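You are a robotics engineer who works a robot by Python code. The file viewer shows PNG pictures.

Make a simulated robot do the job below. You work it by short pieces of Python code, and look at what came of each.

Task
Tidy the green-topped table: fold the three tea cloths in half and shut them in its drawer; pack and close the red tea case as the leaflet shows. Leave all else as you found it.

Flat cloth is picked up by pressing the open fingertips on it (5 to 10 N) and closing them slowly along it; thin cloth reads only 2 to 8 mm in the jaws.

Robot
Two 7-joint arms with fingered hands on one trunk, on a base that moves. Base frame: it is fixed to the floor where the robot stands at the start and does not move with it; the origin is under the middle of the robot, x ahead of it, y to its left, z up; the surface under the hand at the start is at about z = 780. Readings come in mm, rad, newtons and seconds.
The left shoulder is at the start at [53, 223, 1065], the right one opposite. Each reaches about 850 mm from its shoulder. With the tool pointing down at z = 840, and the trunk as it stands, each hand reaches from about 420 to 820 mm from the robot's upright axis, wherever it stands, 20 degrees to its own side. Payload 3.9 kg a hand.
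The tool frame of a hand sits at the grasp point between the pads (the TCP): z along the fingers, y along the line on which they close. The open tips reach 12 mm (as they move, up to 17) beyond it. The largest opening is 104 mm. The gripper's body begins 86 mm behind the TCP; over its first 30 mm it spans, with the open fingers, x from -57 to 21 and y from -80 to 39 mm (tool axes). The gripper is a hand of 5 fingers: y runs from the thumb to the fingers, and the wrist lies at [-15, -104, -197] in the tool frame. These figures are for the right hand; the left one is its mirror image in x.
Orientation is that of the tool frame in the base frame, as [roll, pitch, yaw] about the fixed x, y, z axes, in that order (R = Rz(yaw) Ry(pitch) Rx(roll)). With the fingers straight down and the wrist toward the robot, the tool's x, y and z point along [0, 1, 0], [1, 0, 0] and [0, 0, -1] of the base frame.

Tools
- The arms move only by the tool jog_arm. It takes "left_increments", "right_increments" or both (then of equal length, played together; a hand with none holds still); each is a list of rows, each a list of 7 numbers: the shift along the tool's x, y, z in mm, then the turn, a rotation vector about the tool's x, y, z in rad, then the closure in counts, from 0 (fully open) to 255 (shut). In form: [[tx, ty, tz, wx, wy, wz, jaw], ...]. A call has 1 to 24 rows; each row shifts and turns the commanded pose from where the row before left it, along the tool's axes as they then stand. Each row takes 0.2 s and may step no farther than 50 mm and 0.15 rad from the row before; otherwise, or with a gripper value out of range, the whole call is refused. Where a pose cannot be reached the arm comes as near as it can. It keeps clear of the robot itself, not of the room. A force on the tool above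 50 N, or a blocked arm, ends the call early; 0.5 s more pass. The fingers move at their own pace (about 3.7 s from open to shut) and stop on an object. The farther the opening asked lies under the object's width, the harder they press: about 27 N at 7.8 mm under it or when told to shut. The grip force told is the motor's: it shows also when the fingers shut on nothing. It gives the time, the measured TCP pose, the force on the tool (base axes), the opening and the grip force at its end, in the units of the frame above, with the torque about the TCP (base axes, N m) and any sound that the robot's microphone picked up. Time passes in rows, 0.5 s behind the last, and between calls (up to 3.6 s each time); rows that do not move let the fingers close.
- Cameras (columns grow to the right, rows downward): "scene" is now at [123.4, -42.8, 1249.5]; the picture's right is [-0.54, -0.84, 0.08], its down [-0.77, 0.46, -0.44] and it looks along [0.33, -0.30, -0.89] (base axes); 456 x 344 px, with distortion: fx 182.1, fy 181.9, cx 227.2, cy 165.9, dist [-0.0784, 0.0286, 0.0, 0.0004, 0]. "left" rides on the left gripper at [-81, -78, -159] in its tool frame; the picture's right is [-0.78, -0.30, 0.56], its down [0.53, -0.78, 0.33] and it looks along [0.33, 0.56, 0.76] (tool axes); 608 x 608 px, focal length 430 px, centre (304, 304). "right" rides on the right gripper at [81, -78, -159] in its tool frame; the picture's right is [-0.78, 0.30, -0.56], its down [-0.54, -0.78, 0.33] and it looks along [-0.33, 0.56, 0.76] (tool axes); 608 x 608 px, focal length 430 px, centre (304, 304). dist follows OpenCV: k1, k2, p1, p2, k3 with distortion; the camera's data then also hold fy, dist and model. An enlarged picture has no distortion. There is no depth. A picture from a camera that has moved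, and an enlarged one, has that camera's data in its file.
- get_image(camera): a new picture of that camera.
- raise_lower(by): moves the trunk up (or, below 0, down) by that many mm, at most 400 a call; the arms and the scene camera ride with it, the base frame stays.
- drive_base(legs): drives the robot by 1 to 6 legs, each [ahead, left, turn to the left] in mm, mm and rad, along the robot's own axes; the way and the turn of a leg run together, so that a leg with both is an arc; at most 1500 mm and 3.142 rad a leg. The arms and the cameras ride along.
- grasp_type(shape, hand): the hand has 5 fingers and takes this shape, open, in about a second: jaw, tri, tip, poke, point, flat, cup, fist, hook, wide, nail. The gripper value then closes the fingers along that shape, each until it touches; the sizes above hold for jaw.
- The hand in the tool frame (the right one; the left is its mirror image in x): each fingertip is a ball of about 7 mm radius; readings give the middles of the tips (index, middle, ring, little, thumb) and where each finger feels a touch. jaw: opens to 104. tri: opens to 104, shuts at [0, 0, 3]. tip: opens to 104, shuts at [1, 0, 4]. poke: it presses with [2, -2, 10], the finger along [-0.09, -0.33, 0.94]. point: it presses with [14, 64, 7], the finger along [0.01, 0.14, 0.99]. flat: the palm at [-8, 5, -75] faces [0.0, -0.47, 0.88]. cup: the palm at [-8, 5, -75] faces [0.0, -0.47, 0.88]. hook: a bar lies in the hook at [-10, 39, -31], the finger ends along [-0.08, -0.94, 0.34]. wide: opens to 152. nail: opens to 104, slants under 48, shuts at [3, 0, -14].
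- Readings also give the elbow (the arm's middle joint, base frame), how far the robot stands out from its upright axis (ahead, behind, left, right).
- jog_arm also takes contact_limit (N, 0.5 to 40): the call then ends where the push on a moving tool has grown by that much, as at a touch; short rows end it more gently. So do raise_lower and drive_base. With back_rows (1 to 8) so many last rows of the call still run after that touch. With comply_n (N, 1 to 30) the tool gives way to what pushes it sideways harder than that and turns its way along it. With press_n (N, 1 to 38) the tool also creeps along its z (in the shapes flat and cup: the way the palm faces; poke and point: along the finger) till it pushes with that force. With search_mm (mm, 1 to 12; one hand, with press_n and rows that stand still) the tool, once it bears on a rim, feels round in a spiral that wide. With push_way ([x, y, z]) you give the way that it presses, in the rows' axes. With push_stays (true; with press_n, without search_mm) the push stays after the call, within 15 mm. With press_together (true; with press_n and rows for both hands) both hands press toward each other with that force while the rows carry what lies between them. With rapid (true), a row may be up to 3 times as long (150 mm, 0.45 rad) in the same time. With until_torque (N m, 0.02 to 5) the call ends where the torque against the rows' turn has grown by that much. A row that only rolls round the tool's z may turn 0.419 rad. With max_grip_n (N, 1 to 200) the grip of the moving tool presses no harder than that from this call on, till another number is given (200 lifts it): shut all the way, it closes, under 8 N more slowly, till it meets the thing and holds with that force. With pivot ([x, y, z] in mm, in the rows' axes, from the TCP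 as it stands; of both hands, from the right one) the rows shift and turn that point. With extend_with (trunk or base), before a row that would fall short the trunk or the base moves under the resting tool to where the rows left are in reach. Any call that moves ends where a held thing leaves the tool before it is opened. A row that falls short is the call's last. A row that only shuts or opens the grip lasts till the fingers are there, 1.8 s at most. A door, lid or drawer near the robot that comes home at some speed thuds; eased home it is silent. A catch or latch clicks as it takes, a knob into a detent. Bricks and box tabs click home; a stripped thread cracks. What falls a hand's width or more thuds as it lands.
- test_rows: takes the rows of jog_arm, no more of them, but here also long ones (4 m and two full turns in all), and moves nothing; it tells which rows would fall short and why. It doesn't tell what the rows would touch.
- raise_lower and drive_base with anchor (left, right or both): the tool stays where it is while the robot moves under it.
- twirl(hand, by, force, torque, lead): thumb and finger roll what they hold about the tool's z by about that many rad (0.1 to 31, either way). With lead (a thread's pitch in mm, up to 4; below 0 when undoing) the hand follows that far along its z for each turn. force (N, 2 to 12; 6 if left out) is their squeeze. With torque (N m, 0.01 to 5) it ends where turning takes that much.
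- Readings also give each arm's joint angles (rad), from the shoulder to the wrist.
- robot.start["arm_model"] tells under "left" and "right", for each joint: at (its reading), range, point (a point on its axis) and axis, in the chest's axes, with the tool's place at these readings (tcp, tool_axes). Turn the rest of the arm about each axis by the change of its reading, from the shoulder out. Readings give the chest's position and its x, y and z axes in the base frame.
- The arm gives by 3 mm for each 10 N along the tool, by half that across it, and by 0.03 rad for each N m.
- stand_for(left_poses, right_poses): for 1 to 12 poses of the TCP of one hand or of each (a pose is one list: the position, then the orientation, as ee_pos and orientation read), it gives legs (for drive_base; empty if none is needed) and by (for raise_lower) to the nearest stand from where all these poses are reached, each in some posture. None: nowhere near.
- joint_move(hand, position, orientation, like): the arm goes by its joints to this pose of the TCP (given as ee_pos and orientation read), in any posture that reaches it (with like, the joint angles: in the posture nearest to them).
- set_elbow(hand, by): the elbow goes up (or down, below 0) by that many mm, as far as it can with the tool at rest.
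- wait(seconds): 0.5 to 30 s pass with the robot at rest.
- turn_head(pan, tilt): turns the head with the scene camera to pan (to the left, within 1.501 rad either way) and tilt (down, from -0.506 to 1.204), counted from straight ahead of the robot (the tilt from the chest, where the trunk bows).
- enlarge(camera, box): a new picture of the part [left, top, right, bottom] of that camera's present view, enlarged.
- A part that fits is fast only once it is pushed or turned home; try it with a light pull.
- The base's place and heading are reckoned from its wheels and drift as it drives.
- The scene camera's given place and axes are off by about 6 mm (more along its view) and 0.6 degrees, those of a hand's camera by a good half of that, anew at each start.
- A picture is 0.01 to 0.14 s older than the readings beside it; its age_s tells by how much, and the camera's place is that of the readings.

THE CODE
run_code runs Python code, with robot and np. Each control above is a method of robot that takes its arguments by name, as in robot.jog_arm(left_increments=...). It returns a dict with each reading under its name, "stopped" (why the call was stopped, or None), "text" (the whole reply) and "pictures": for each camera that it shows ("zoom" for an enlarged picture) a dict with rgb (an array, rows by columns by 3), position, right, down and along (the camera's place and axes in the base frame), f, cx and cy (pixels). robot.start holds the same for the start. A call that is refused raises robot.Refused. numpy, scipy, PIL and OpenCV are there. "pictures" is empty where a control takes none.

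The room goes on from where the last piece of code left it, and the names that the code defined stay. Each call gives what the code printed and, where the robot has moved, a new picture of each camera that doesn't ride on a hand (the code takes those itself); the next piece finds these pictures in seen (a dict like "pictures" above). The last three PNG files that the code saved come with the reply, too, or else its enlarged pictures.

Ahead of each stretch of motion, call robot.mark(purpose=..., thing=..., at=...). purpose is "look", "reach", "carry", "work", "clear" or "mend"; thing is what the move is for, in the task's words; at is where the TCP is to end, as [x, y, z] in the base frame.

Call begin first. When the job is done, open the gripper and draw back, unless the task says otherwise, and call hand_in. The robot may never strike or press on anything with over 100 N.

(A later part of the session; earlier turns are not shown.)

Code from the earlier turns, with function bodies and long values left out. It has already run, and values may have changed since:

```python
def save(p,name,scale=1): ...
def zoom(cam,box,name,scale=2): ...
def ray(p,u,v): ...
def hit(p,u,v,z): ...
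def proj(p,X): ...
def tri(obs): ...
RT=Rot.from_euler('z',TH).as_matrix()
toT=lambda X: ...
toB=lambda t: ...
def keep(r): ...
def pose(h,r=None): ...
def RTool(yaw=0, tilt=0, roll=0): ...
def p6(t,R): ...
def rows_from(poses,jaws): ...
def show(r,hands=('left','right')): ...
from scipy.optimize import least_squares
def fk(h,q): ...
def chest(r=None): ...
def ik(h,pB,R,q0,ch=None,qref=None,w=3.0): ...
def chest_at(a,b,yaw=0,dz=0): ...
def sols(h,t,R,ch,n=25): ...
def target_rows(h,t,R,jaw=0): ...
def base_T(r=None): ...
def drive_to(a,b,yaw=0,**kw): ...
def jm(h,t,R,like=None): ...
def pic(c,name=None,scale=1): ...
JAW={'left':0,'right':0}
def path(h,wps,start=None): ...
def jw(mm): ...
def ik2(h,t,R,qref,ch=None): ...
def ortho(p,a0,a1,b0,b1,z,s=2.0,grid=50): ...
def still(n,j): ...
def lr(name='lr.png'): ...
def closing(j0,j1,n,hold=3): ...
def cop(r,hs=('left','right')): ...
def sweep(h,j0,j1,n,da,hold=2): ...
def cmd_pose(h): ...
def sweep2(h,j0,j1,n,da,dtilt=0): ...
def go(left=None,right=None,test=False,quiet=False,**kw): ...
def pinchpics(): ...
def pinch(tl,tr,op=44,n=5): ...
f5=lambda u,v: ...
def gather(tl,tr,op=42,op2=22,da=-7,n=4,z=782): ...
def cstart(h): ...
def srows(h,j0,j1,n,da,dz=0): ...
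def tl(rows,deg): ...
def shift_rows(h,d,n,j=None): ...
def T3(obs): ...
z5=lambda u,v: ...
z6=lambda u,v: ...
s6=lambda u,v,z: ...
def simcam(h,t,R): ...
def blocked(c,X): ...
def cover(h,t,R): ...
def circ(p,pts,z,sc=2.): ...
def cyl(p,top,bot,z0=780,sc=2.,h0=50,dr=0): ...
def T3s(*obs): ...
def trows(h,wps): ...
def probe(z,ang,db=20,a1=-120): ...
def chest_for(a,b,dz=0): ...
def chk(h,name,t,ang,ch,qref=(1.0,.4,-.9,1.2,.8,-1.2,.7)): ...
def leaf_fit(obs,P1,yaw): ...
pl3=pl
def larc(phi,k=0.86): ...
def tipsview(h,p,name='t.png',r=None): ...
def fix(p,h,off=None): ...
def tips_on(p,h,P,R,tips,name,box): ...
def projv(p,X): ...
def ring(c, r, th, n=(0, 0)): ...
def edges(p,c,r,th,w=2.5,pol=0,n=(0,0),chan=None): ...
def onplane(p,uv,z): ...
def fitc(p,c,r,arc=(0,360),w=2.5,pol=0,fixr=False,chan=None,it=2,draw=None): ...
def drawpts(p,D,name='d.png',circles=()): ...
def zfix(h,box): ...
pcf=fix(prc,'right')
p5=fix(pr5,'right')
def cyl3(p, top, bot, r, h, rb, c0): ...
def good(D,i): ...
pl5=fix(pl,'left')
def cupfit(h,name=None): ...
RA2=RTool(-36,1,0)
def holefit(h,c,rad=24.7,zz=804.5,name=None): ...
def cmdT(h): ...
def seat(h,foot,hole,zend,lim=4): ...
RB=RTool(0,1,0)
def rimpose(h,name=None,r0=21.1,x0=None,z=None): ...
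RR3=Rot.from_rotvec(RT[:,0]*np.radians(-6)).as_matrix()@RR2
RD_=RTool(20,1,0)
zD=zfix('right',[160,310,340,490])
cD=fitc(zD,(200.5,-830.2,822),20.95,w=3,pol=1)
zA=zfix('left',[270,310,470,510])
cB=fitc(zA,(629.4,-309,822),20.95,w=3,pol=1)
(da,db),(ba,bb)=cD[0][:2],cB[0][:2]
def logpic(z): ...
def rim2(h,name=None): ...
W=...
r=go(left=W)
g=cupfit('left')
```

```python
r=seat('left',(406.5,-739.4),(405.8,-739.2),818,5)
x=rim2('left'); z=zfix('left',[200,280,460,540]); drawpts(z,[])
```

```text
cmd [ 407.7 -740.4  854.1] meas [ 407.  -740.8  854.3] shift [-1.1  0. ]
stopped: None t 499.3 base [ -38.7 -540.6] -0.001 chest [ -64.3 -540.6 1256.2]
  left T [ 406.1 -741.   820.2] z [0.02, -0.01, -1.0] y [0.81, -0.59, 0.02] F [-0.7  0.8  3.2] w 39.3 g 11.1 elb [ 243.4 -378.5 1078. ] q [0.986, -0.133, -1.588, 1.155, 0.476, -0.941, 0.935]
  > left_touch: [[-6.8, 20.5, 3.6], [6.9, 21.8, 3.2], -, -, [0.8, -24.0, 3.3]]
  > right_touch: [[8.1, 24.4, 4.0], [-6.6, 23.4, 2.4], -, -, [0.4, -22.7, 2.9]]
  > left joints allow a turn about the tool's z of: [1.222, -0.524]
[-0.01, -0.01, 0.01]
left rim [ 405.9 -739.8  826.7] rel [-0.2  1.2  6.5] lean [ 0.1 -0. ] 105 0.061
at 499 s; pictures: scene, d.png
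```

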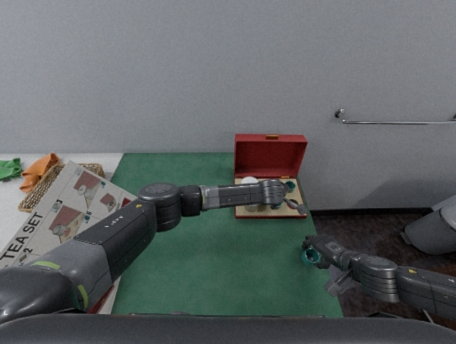

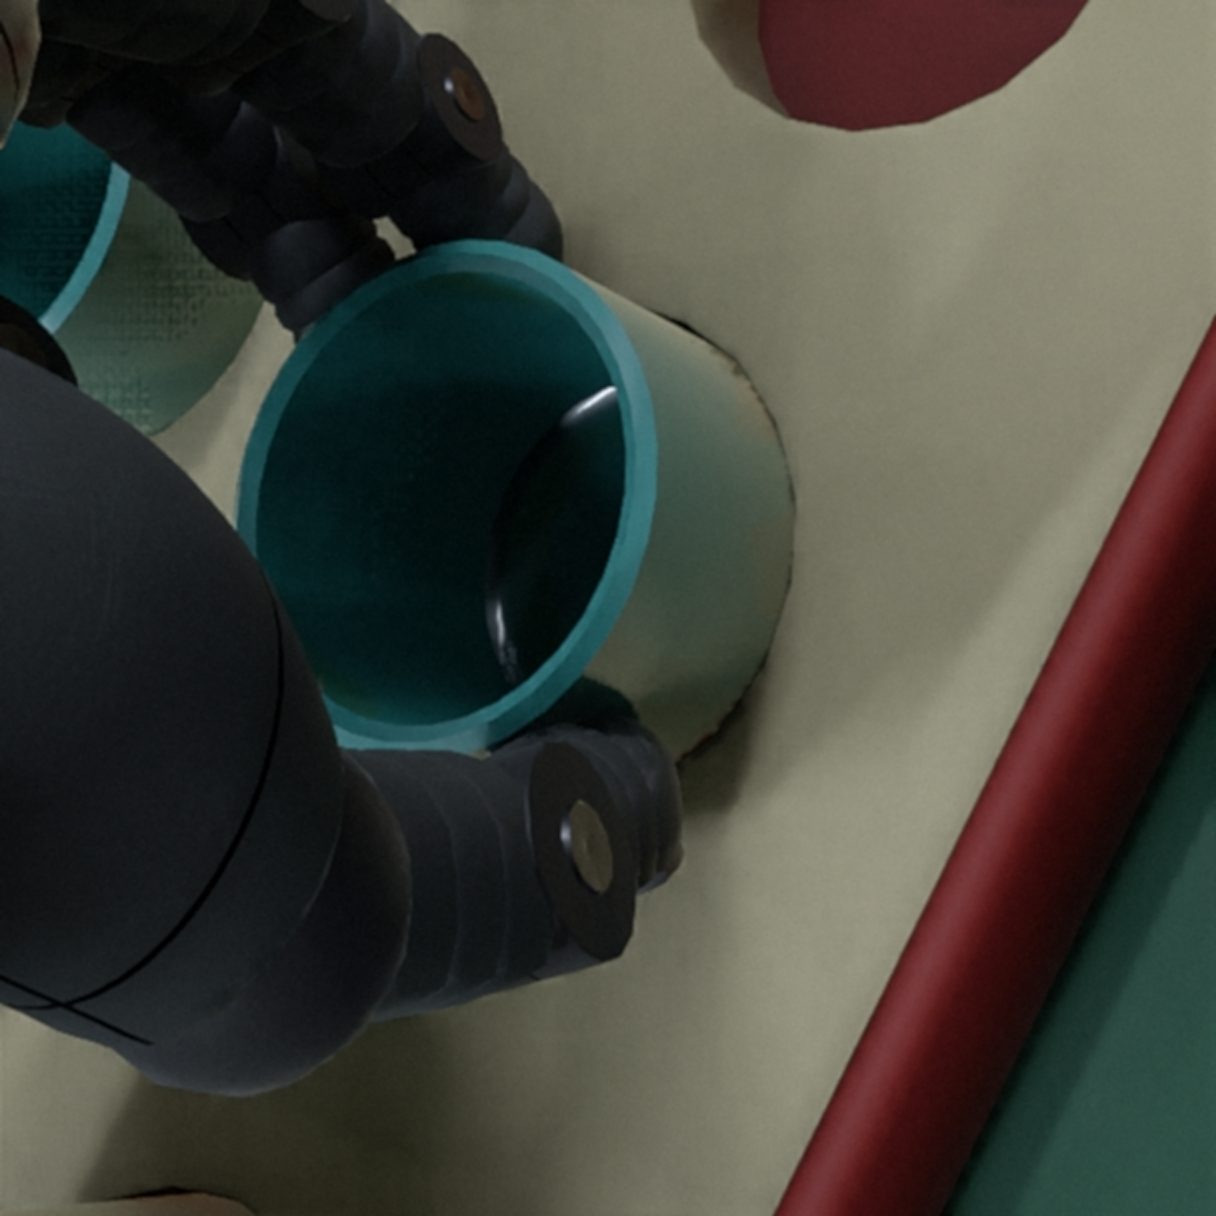

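```python
robot.mark(purpose='clear',thing='cup in the front-left hole',at=toB([406,-740,870]).tolist())
r=keep(robot.jog_arm(left_increments=still(1,jw(59)))); JAW['left']=jw(59)
robot.mark(purpose='carry',thing='last cup, into the front-right small hole',at=toB([406,-815,821]).tolist())
RR4=RTool(10,1,0)
WL=[((406,-739,872),RA2,3,None),((402,-660,925),RTool(-27,0,0),3,None),((385,-480,1020),RTool(0,-4,0),6,None),((335,-290,1095),RTool(35,-10,0),7,None)]
WR=[(None,None,6,None),((205,-829,860),RD_,3,None),((320,-820,876),RTool(14,1,0),5,None),((405,-814.8,856),RR4,5,None)]
r=go(left=WL,right=WR)
xD2=rim2('right'); g=cupfit('right'); hb=holefit('right',(407.3,-814.3),rad=24.95,zz=802,name='d.png'); print('foot',g[1][0])
```

```text
stopped: None t 506.2 base [ -38.7 -540.6] -0.001 chest [ -63.8 -537.9 1256.6]
  left T [ 335.7 -289.8 1095.5] z [-0.15, -0.1, -0.98] y [0.81, 0.56, -0.18] F [-0.2  0.4  0.3] w 59.5 g 0.1 elb [ 157.7  -40.8 1255. ] q [1.538, 1.047, -1.332, 2.283, 1.227, -1.855, 1.751]
  right T [ 405.3 -815.9  855.9] z [0.01, 0.0, -1.0] y [0.99, 0.17, 0.01] F [ 0.3 -0.3  0. ] w 40.8 g 11.3 elb [   75.1 -1039.9  1116. ] q [0.562, 1.066, -0.998, 1.916, 0.578, -0.874, 0.794]
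  > right_touch: [[7.7, 23.9, 4.5], [-6.9, 23.4, 2.2], -, -, [0.8, -22.5, 3.1]]
  > left joints allow a turn about the tool's z of: [4.363, -1.745]
  > right joints allow a turn about the tool's z of: [2.443, -3.491]
right rim [ 407.6 -815.4  862.4] rel [2.3 0.6 6.5] lean [0.9 0.4] 112 0.062
right rim-TCP [2.5 0.5 6. ] (np.float64(23.9), 86, 119, 0.16) foot-TCP [  2.1   0.2 -33. ] (46, 47, 0.07)
hole (array([ 406.9, -814.1,  802. ]), np.float64(24.98), 54, 54, 0.11) [ 406.9 -814.1  802. ]
foot [ 407.4 -815.8  822.9]
at 506 s; pictures: scene, d.png
```

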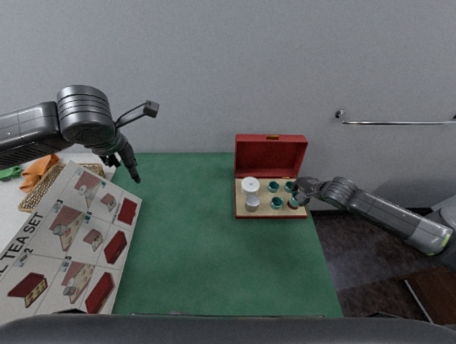

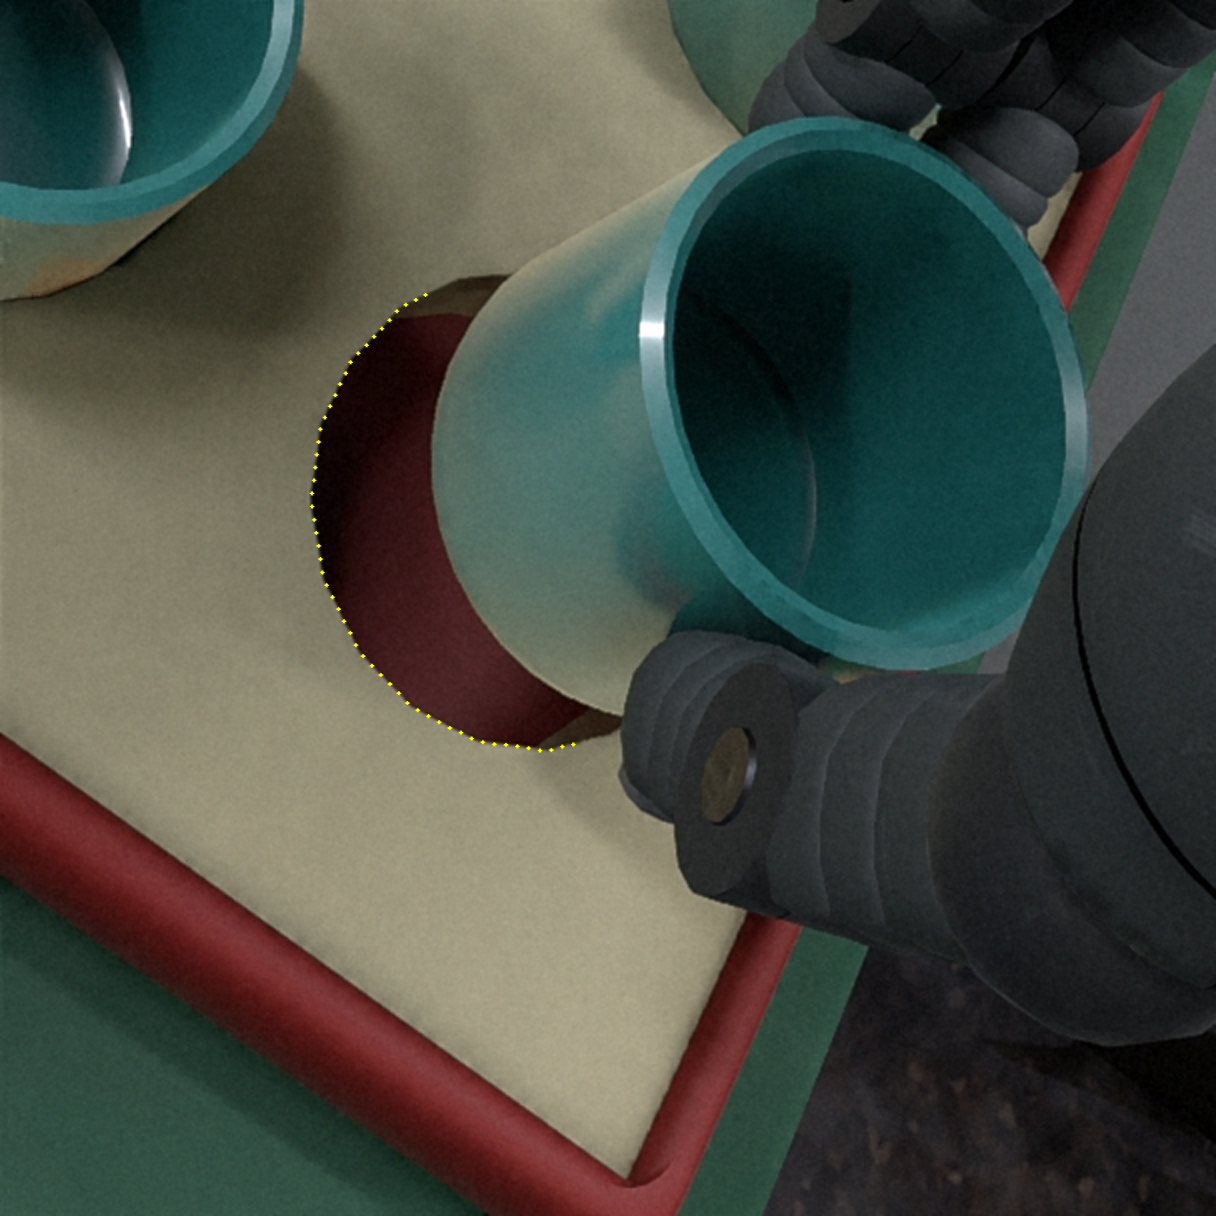

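```python
r=seat('right',(407.3,-815.7),(407.1,-814.5),818,5)
x=rim2('right'); z=zfix('right',[150,280,410,540]); drawpts(z,[])
```

```text
cmd [ 406.1 -815.7  855.9] meas [ 405.3 -815.9  855.9] shift [-0.6  1.1]
stopped: None t 508.6 base [ -38.7 -540.6] -0.001 chest [ -64.1 -537.8 1256.6]
  right T [ 405.1 -814.8  820. ] z [0.02, 0.0, -1.0] y [0.99, 0.17, 0.02] F [ 0.4 -0.7  3.5] w 41.1 g 12.4 elb [   74.2 -1030.8  1099. ] q [0.51, 1.016, -1.011, 1.836, 0.504, -0.806, 0.805]
  > right_touch: [[8.5, 23.6, 3.9], [-8.3, 21.9, 2.7], -, -, [2.5, -22.8, 2.8]]
  > right joints allow a turn about the tool's z of: [2.443, -3.316]
[0.01, 0.07, -0.02]
right rim [ 407.2 -814.3  826.6] rel [2.1 0.5 6.6] lean [0.1 0.3] 110 0.061
at 509 s; pictures: scene, d.png
```

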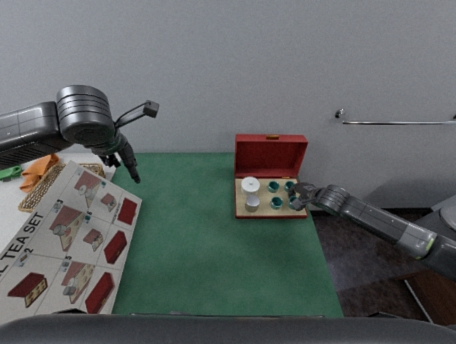

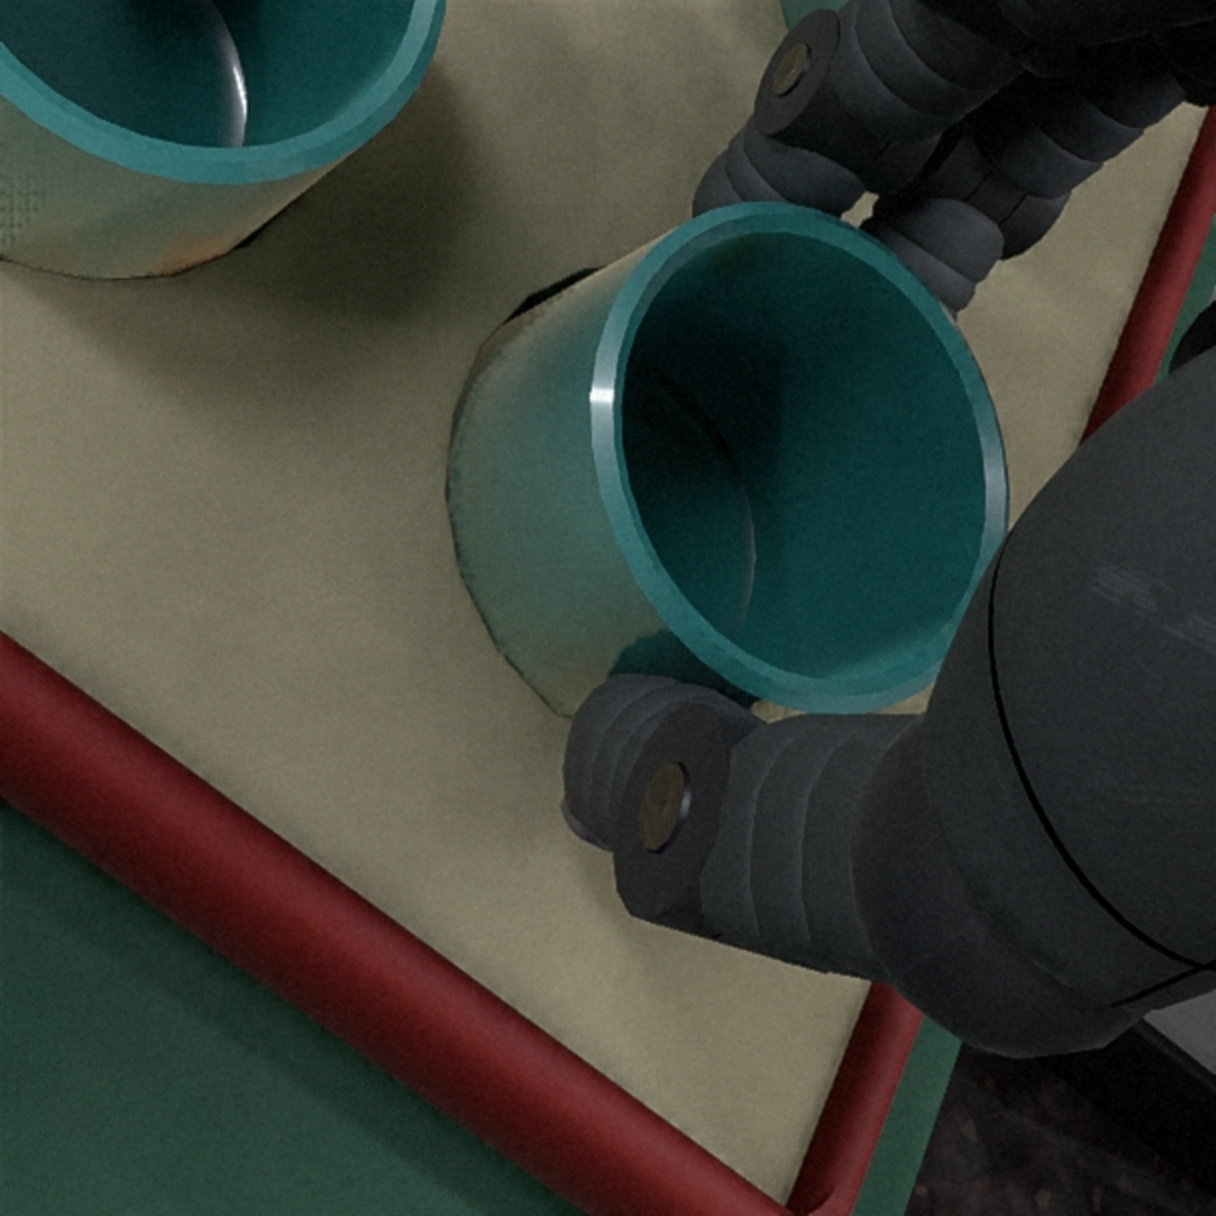

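```python
robot.mark(purpose='clear',thing='cup in the front-right hole',at=toB([405,-815,865]).tolist())
r=keep(robot.jog_arm(right_increments=still(1,jw(58)))); JAW['right']=jw(58)
robot.mark(purpose='reach',thing="brass tab of the case's lid",at=toB([597,-717,1005]).tolist())
r=go(right=[((405,-814,865),RR4,3,None),((430,-775,960),RTool(6,-3,0),4,jw(30)),((480,-740,1030),RTool(3,-7,0),3,None)])
pr7=fix(pic('right','r.png',2),'right'); z=zoom('scene',[222,125,322,225],'z1.png',2); zs7=z
```

```text
stopped: None t 513.4 base [ -38.7 -540.6] -0.001 chest [ -62.9 -537.2 1255.6]
  right T [ 480.3 -739.5 1029. ] z [-0.12, -0.01, -0.99] y [0.99, 0.05, -0.12] F [ 0.6 -0.4  0.6] w 30.7 g 0.0 elb [ 202.2 -967.8 1143. ] q [1.066, 0.731, -0.93, 1.791, 0.873, -1.541, 0.77]
  > right joints allow a turn about the tool's z of: [2.618, -2.269]
at 513 s; pictures: scene, r.png, z1.png
```

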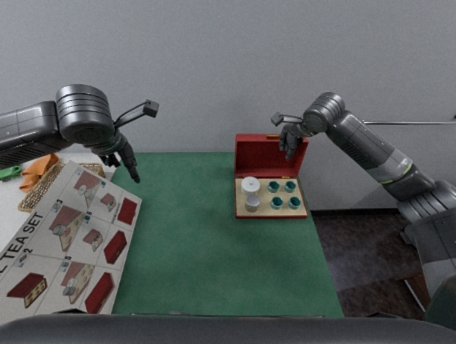

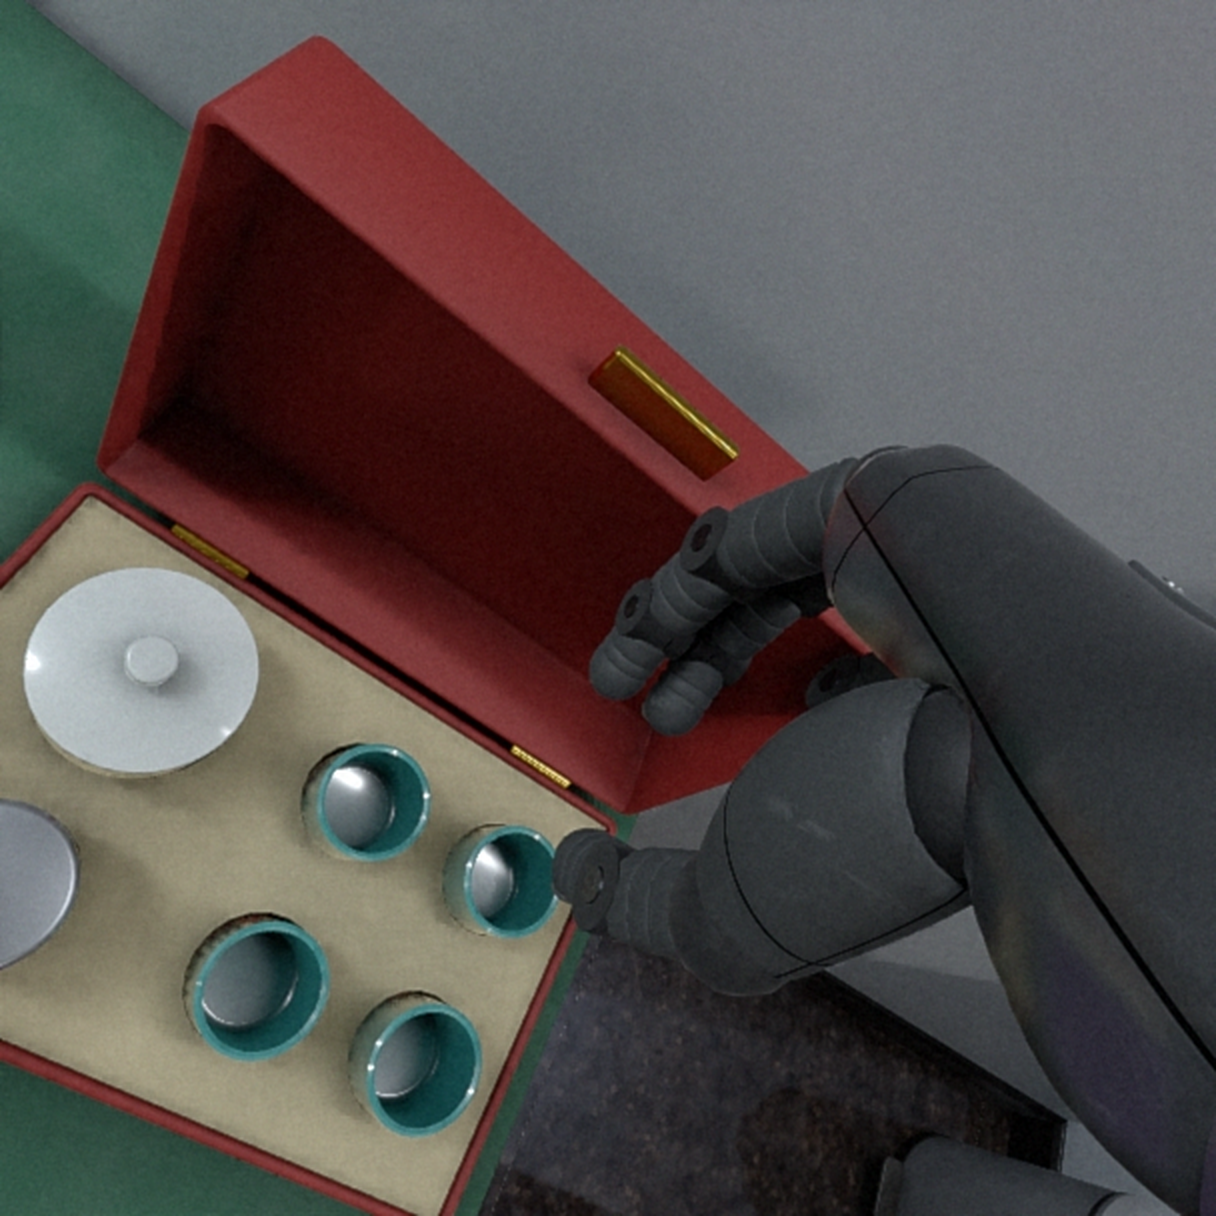

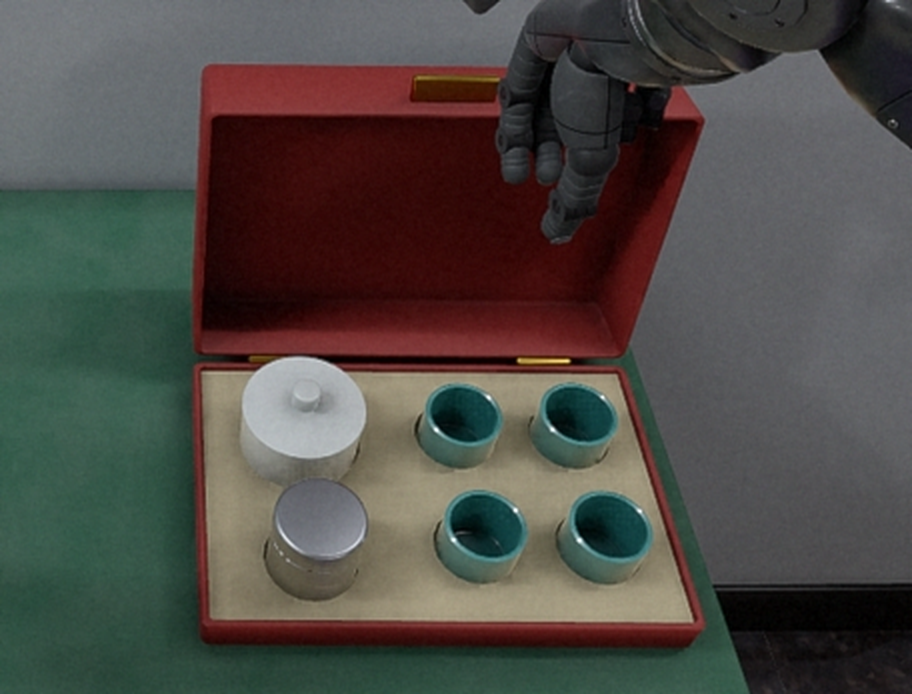

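```python
pl3f=fix(pl3,'left')
print('tab top L',T3s((pr7,621,351),(pl5,140,58)),T3s((pr7,621,351),(pl3f,843,643)),T3s((pr7,621,351),(pcf,750,268)))
print('tab top R',T3s((pr7,736,456),(pl3f,1013,512)),T3s((pr7,736,456),(pcf,831,350)))
print('tab base L',T3s((pr7,588,381),(pl3f,868,671)),T3s((pr7,588,381),(pcf,724,293)))
print('hinge R in',T3s((pr7,513,749),(pl5,944,329)),'out',T3s((pr7,569,784),(pl5,1017,241)))
print('hinge L out',T3s((pr7,174,530),(pl3f,928,1025)),T3s((pr7,174,530),(p5,473,640)))
print('rim corner L',T3s((pr7,203,107),(p5,873,18)))
```

```text
tab top L ([594.1, -693.8, 1006.2], [0.2, 0.2]) ([589.7, -692.7, 1011.2], [0.5, 0.5]) ([593.4, -693.2, 1006.9], [0.7, 0.7])
tab top R ([590.1, -739.6, 1009.7], [0.3, 0.3]) ([591.5, -740.1, 1007.9], [0.6, 0.6])
tab base L ([588.0, -692.1, 994.6], [0.8, 0.8]) ([587.3, -692.0, 994.8], [0.6, 0.6])
hinge R in ([543.0, -791.4, 805.0], [0.5, 0.5]) out ([545.1, -827.8, 801.8], [0.6, 0.6])
hinge L out ([539.9, -610.9, 811.0], [1.6, 1.6]) ([540.1, -611.3, 808.6], [0.6, 0.6])
rim corner L ([575.1, -574.6, 992.6], [0.0, 0.0])
at 513 s; pictures: none, as the robot has not moved
```

```python
RTb=RTool(0,-10,0)
HG2=np.array([543.,805.]); G2=np.array([593.2,-717,1006.2])
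def rarc(phi,dr=0):
    d=G2[[0,2]]-HG2; d=d*(1+dr/np.linalg.norm(d)); c,s=np.cos(np.radians(phi)),np.sin(np.radians(phi))
    a,z=HG2+np.array([c*d[0]-s*d[1],s*d[0]+c*d[1]])
    tilt=np.interp(phi,[0,40,70,85,101],[-10,26,48,56,56])
    return (a,G2[1],z),RTool(0,tilt,0)
W=[((560,-722,1040),RTool(1,-9,0),3,None),((596,-717,1026),RTb,3,jw(22))]
go(right=W+[(G2,RTb,1,None)]+[rarc(p)+(1,None) for p in np.arange(6,101,6.25)],test=True)
r=go(right=W); print(r['right_fingertips'])
z=zfix('right',[210,290,410,490]); tipsview('right',z)
for X in [(592,-693,1008),(592,-740,1008),(588.5,-693,993.5),(588.5,-740,993.5)]: print(projv(z,toB(X))*2)
```

```text
every row is in reach
right_increments 23 33.5 0.098
stopped: None t 515.0 base [ -38.7 -540.6] -0.001 chest [ -62.2 -536.7 1255.6]
  right T [ 595.9 -716.8 1026.6] z [-0.18, -0.0, -0.98] y [0.98, 0.0, -0.18] F [ 0.8 -0.3  0.5] w 19.8 g 0.1 elb [ 269.2 -876.5 1168. ] q [1.246, 0.407, -0.967, 1.14, 0.838, -1.445, 0.546]
  > right joints allow a turn about the tool's z of: [1.222, -1.047]
[[8.0, 17.1, 3.8], [-9.8, 17.2, 4.1], [-25.1, -6.8, -55.9], [-36.5, -7.3, -62.6], [0.4, -15.2, 3.0]]
[ 8.  17.1  3.8] 586.5 329.1 90.7 202
[-9.8 17.2  4.1] 758.9 442.1 87.3 210
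[  0.4 -15.2   3. ] 541.9 759.0 95.8 191
[243.7 469.1]
[714.4 751. ]
[153.2 519.5]
[607.5 784.2]
at 515 s; pictures: scene, t.png
```

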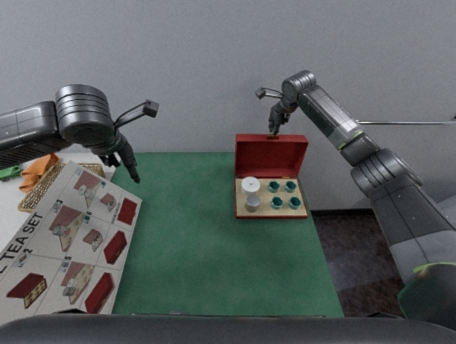

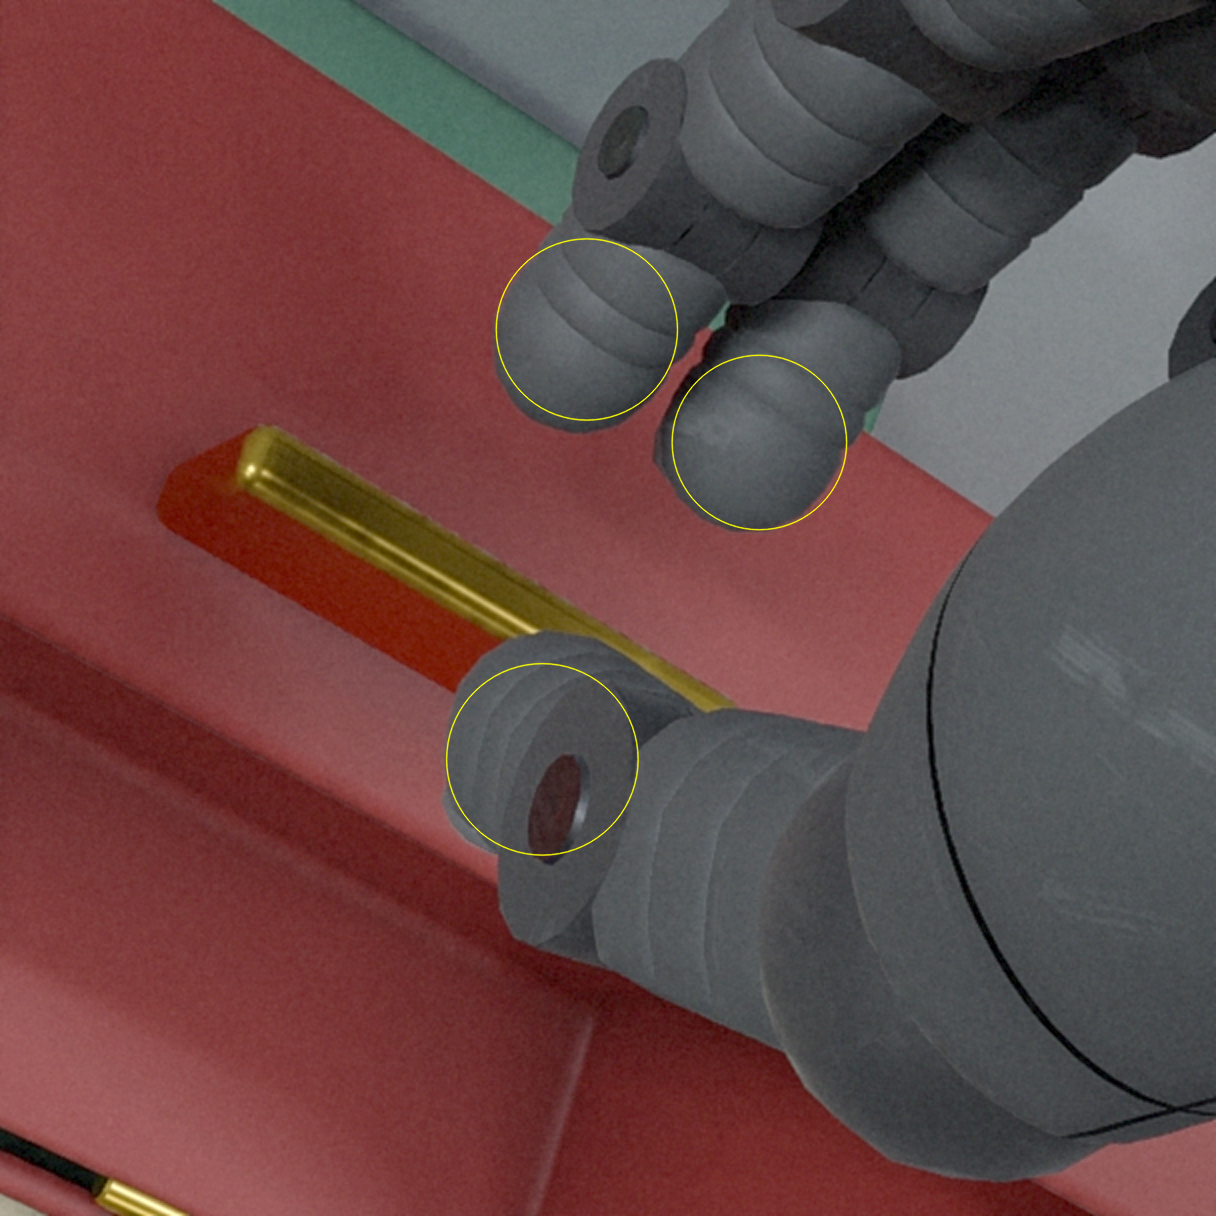

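```python
r=go(right=[((592.8,-717,1005.5),RTb,5,jw(18))],contact_limit=3)
r=keep(robot.jog_arm(right_increments=still(1,255),max_grip_n=8)); JAW['right']=255; show(r,['right']); print(r['right_fingertips'],r['right_ft_torque'])
z=zfix('right',[210,290,410,490]); tipsview('right',z)
```

```text
stopped: None t 517.1 base [ -38.7 -540.6] -0.001 chest [ -62.3 -536.8 1255.7]
  right T [ 592.6 -717.7 1005.4] z [-0.17, -0.0, -0.99] y [0.99, -0.0, -0.17] F [ 0.5 -0.3  0.8] w 18.2 g 0.0 elb [ 264.1 -881.6 1159. ] q [1.216, 0.428, -1.002, 1.166, 0.834, -1.4, 0.583]
  > right joints allow a turn about the tool's z of: [1.222, -1.047]
stopped: None t 518.6 base [ -38.7 -540.6] -0.001 chest [ -62.2 -536.8 1255.7]
  right T [ 592.9 -717.6 1005.8] z [-0.17, -0.0, -0.99] y [0.99, -0.0, -0.17] F [ 0.9 -0.2  0.7] w 1.3 g 7.7 elb [ 264.1 -881.6 1160. ] q [1.216, 0.426, -1.002, 1.166, 0.834, -1.4, 0.583]
  > left_mean force: [-0.27, 0.21, 0.2]
  > right_mean force: [0.83, -0.26, 0.82]
  > right_touch: [[8.7, 2.2, 4.1], [-8.7, 3.2, 3.9], -, -, [-0.3, -3.3, 1.8]]
  > right joints allow a turn about the tool's z of: [1.222, -1.047]
[[8.7, 7.8, 4.1], [-9.4, 7.4, 4.1], [-24.2, -6.7, -60.5], [-35.8, -7.3, -66.6], [-0.5, -8.5, 3.0]] [0.03, 0.07, 0.0]
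[8.7 7.8 4.1] 542.4 430.5 92.7 198
[-9.4  7.4  4.1] 724.1 550.0 89.3 205
[-0.5 -8.5  3. ] 581.9 681.2 94.5 194
at 519 s; pictures: scene, t.png
```

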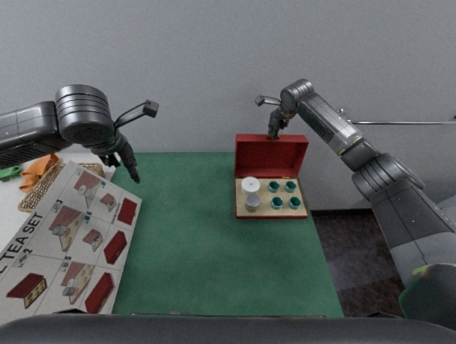

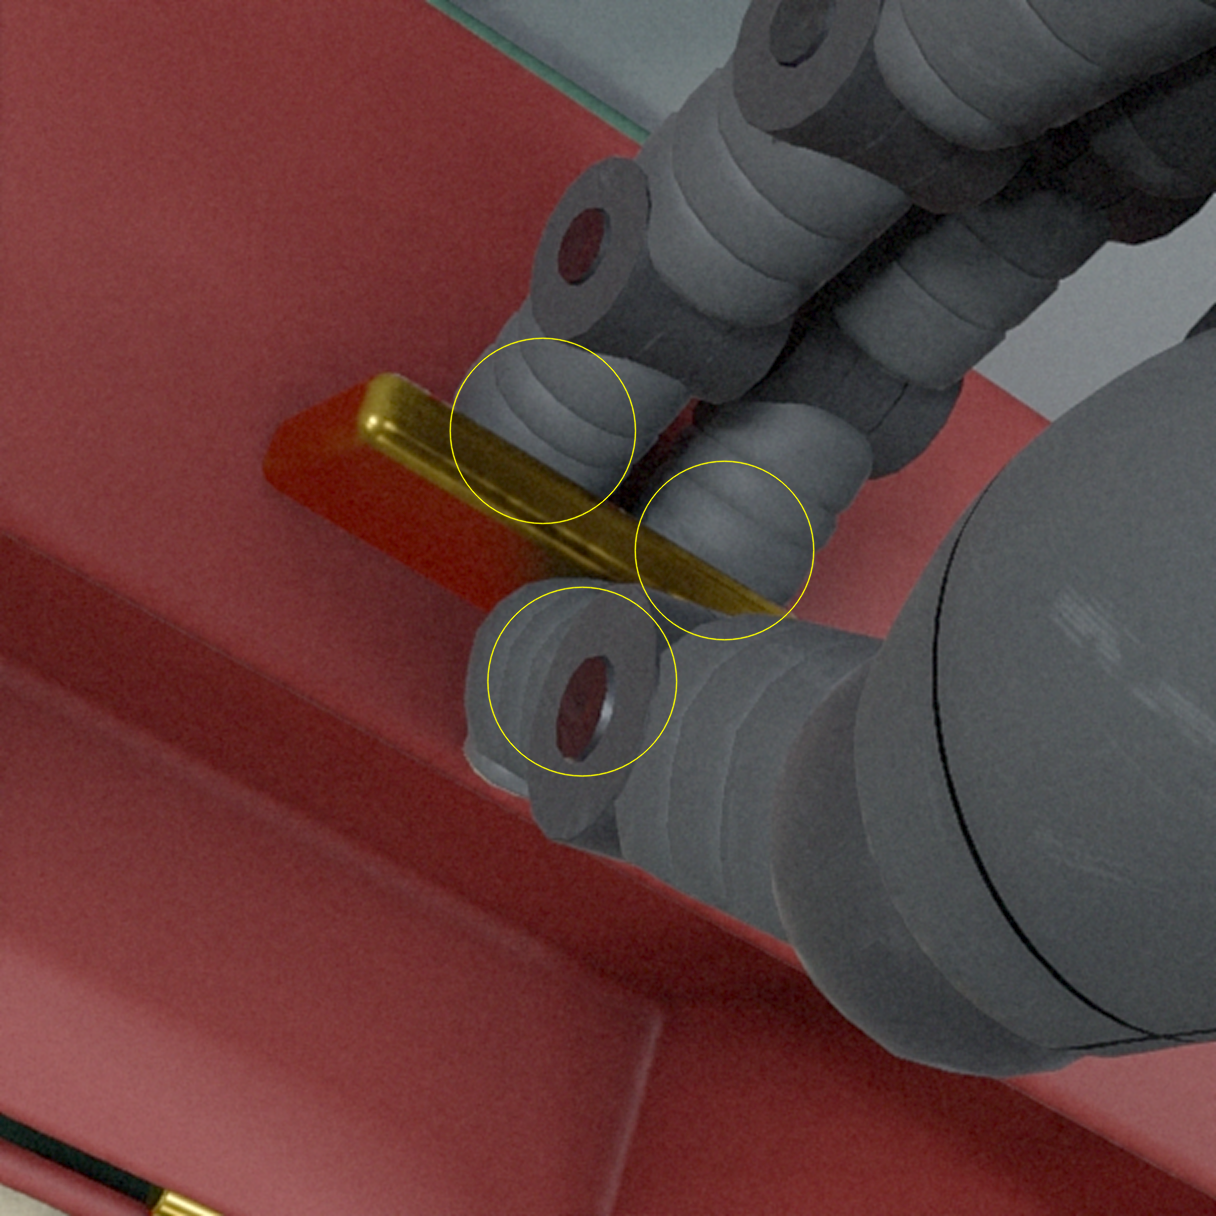

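```python
G2=toT(pose('right')[0]).copy()
drf=lambda p:np.interp(p,[0,70,85,100],[0,0.3,1,2.2])
robot.mark(purpose='work',thing='lid of the red tea case, closing',at=toB(rarc(100,2)[0]).tolist())
r=go(right=[rarc(p,drf(p))+(1,None) for p in [3,8,14,20,26,32,38,44,50,56,62,68,74,79,84]]); print(r['right_ft_torque'],r['right_fingertips'])
pr=pic('right','r.png',2); z=zoom('scene',[215,135,345,285],'z1.png',2)
```

```text
stopped: None t 522.1 base [ -38.7 -540.6] -0.001 chest [ -63.  -537.6 1255.4]
  right T [ 348.  -718.5  875.5] z [0.83, 0.01, -0.56] y [0.56, -0.0, 0.83] F [ 4.7 -1.8 -1.4] w 1.3 g 8.1 elb [  14.6 -989.  1023. ] q [0.147, 0.827, -1.246, 1.955, -1.356, -1.223, 1.974]
  > right_touch: [[7.9, 4.8, 7.8], [-9.4, 3.1, 6.5], -, -, [-0.1, -5.8, 1.0]]
  > right joints allow a turn about the tool's z of: [2.793, -4.887]
[-0.01, -0.08, 0.11] [[9.4, 6.8, 4.4], [-9.4, 7.4, 4.1], [-24.8, -4.8, -65.5], [-36.9, -5.8, -70.2], [0.1, -10.3, 3.4]]
at 522 s; pictures: scene, r.png, z1.png
```

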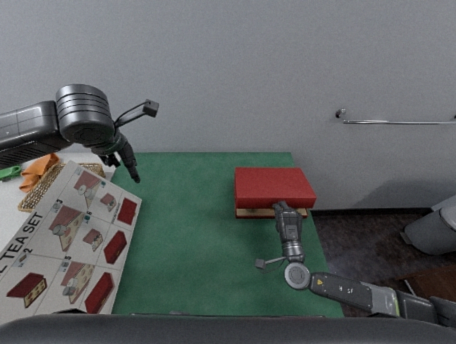

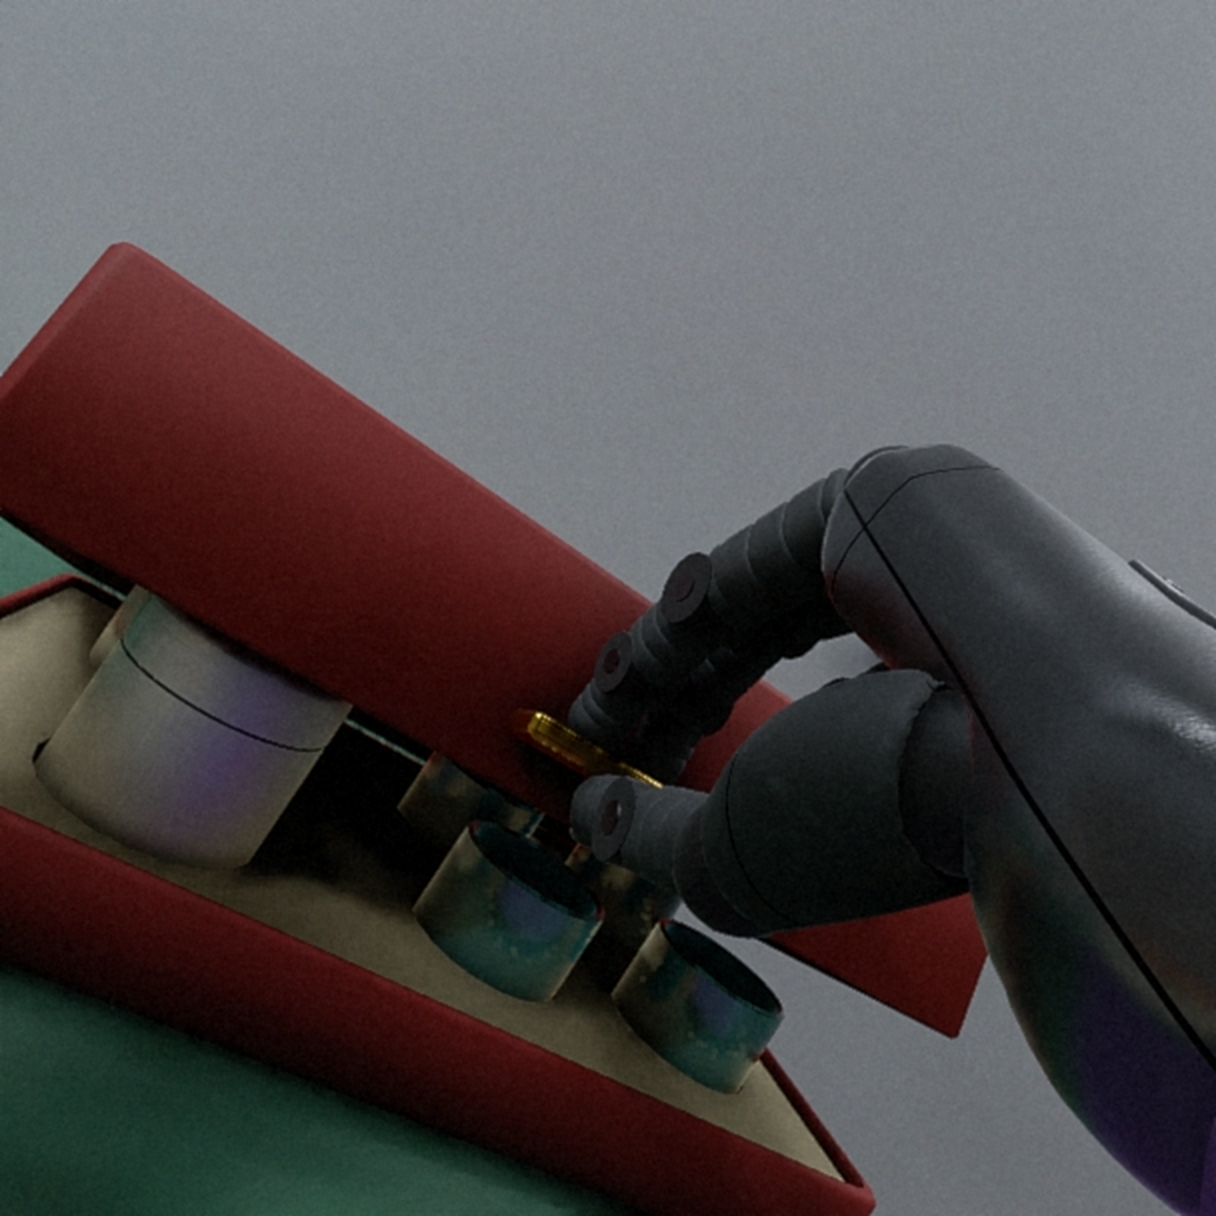

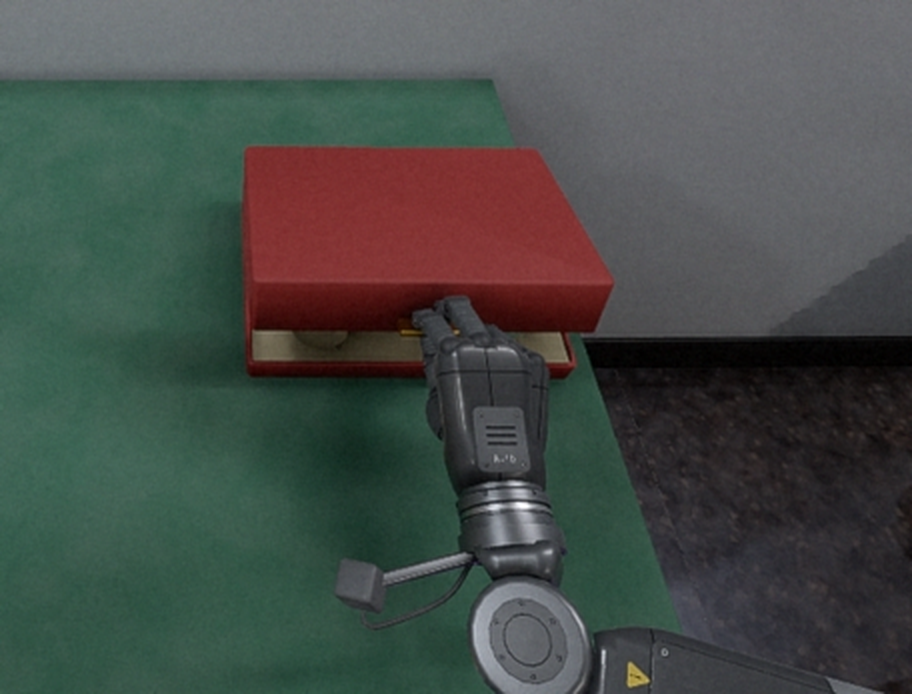

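```python
drf=lambda p:np.interp(p,[84,102],[0.7,1.5])
r=go(right=[rarc(p,drf(p))+(1,None) for p in [87,90,93,95.5,97.5,99,100,101,102]],contact_limit=8); print(r['right_ft_torque'],r['right_fingertips'])
pr=pic('right','r.png',2); z=zoom('scene',[215,135,345,285],'z1.png',2)
```

```text
stopped: stopped in row 8 (right hand): the force on the tool changed by as much as was asked; the commanded pose now lies on the row's line, as far along as the tool got t 525.2 base [ -38.8 -540.7] -0.001 chest [ -65.6 -537.2 1255.9]
  right T [ 330.9 -717.2  827.3] z [0.83, -0.0, -0.56] y [0.56, -0.0, 0.83] F [-3.3 -1.3  5.1] w 0.8 g 5.3 elb [   7.8 -971.  1007. ] q [0.115, 0.756, -1.292, 1.78, -1.457, -1.265, 2.094]
  > right_touch: [[8.1, 2.4, 6.4], [-5.5, 5.5, 11.6], -, -, [0.0, -2.6, 6.9]]
  > right joints allow a turn about the tool's z of: [2.618, -4.887]
  > heard: click
  > stopped in row 8 (right hand): the force on the tool changed by as much as was asked; the commanded pose now lies on the row's line, as far along as the tool got
[-0.01, 0.05, 0.11] [[9.4, 6.8, 4.4], [-9.4, 7.4, 4.1], [-25.2, -5.5, -61.6], [-36.2, -7.0, -66.5], [0.7, -7.2, 1.7]]
at 525 s; pictures: scene, r.png, z1.png
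```

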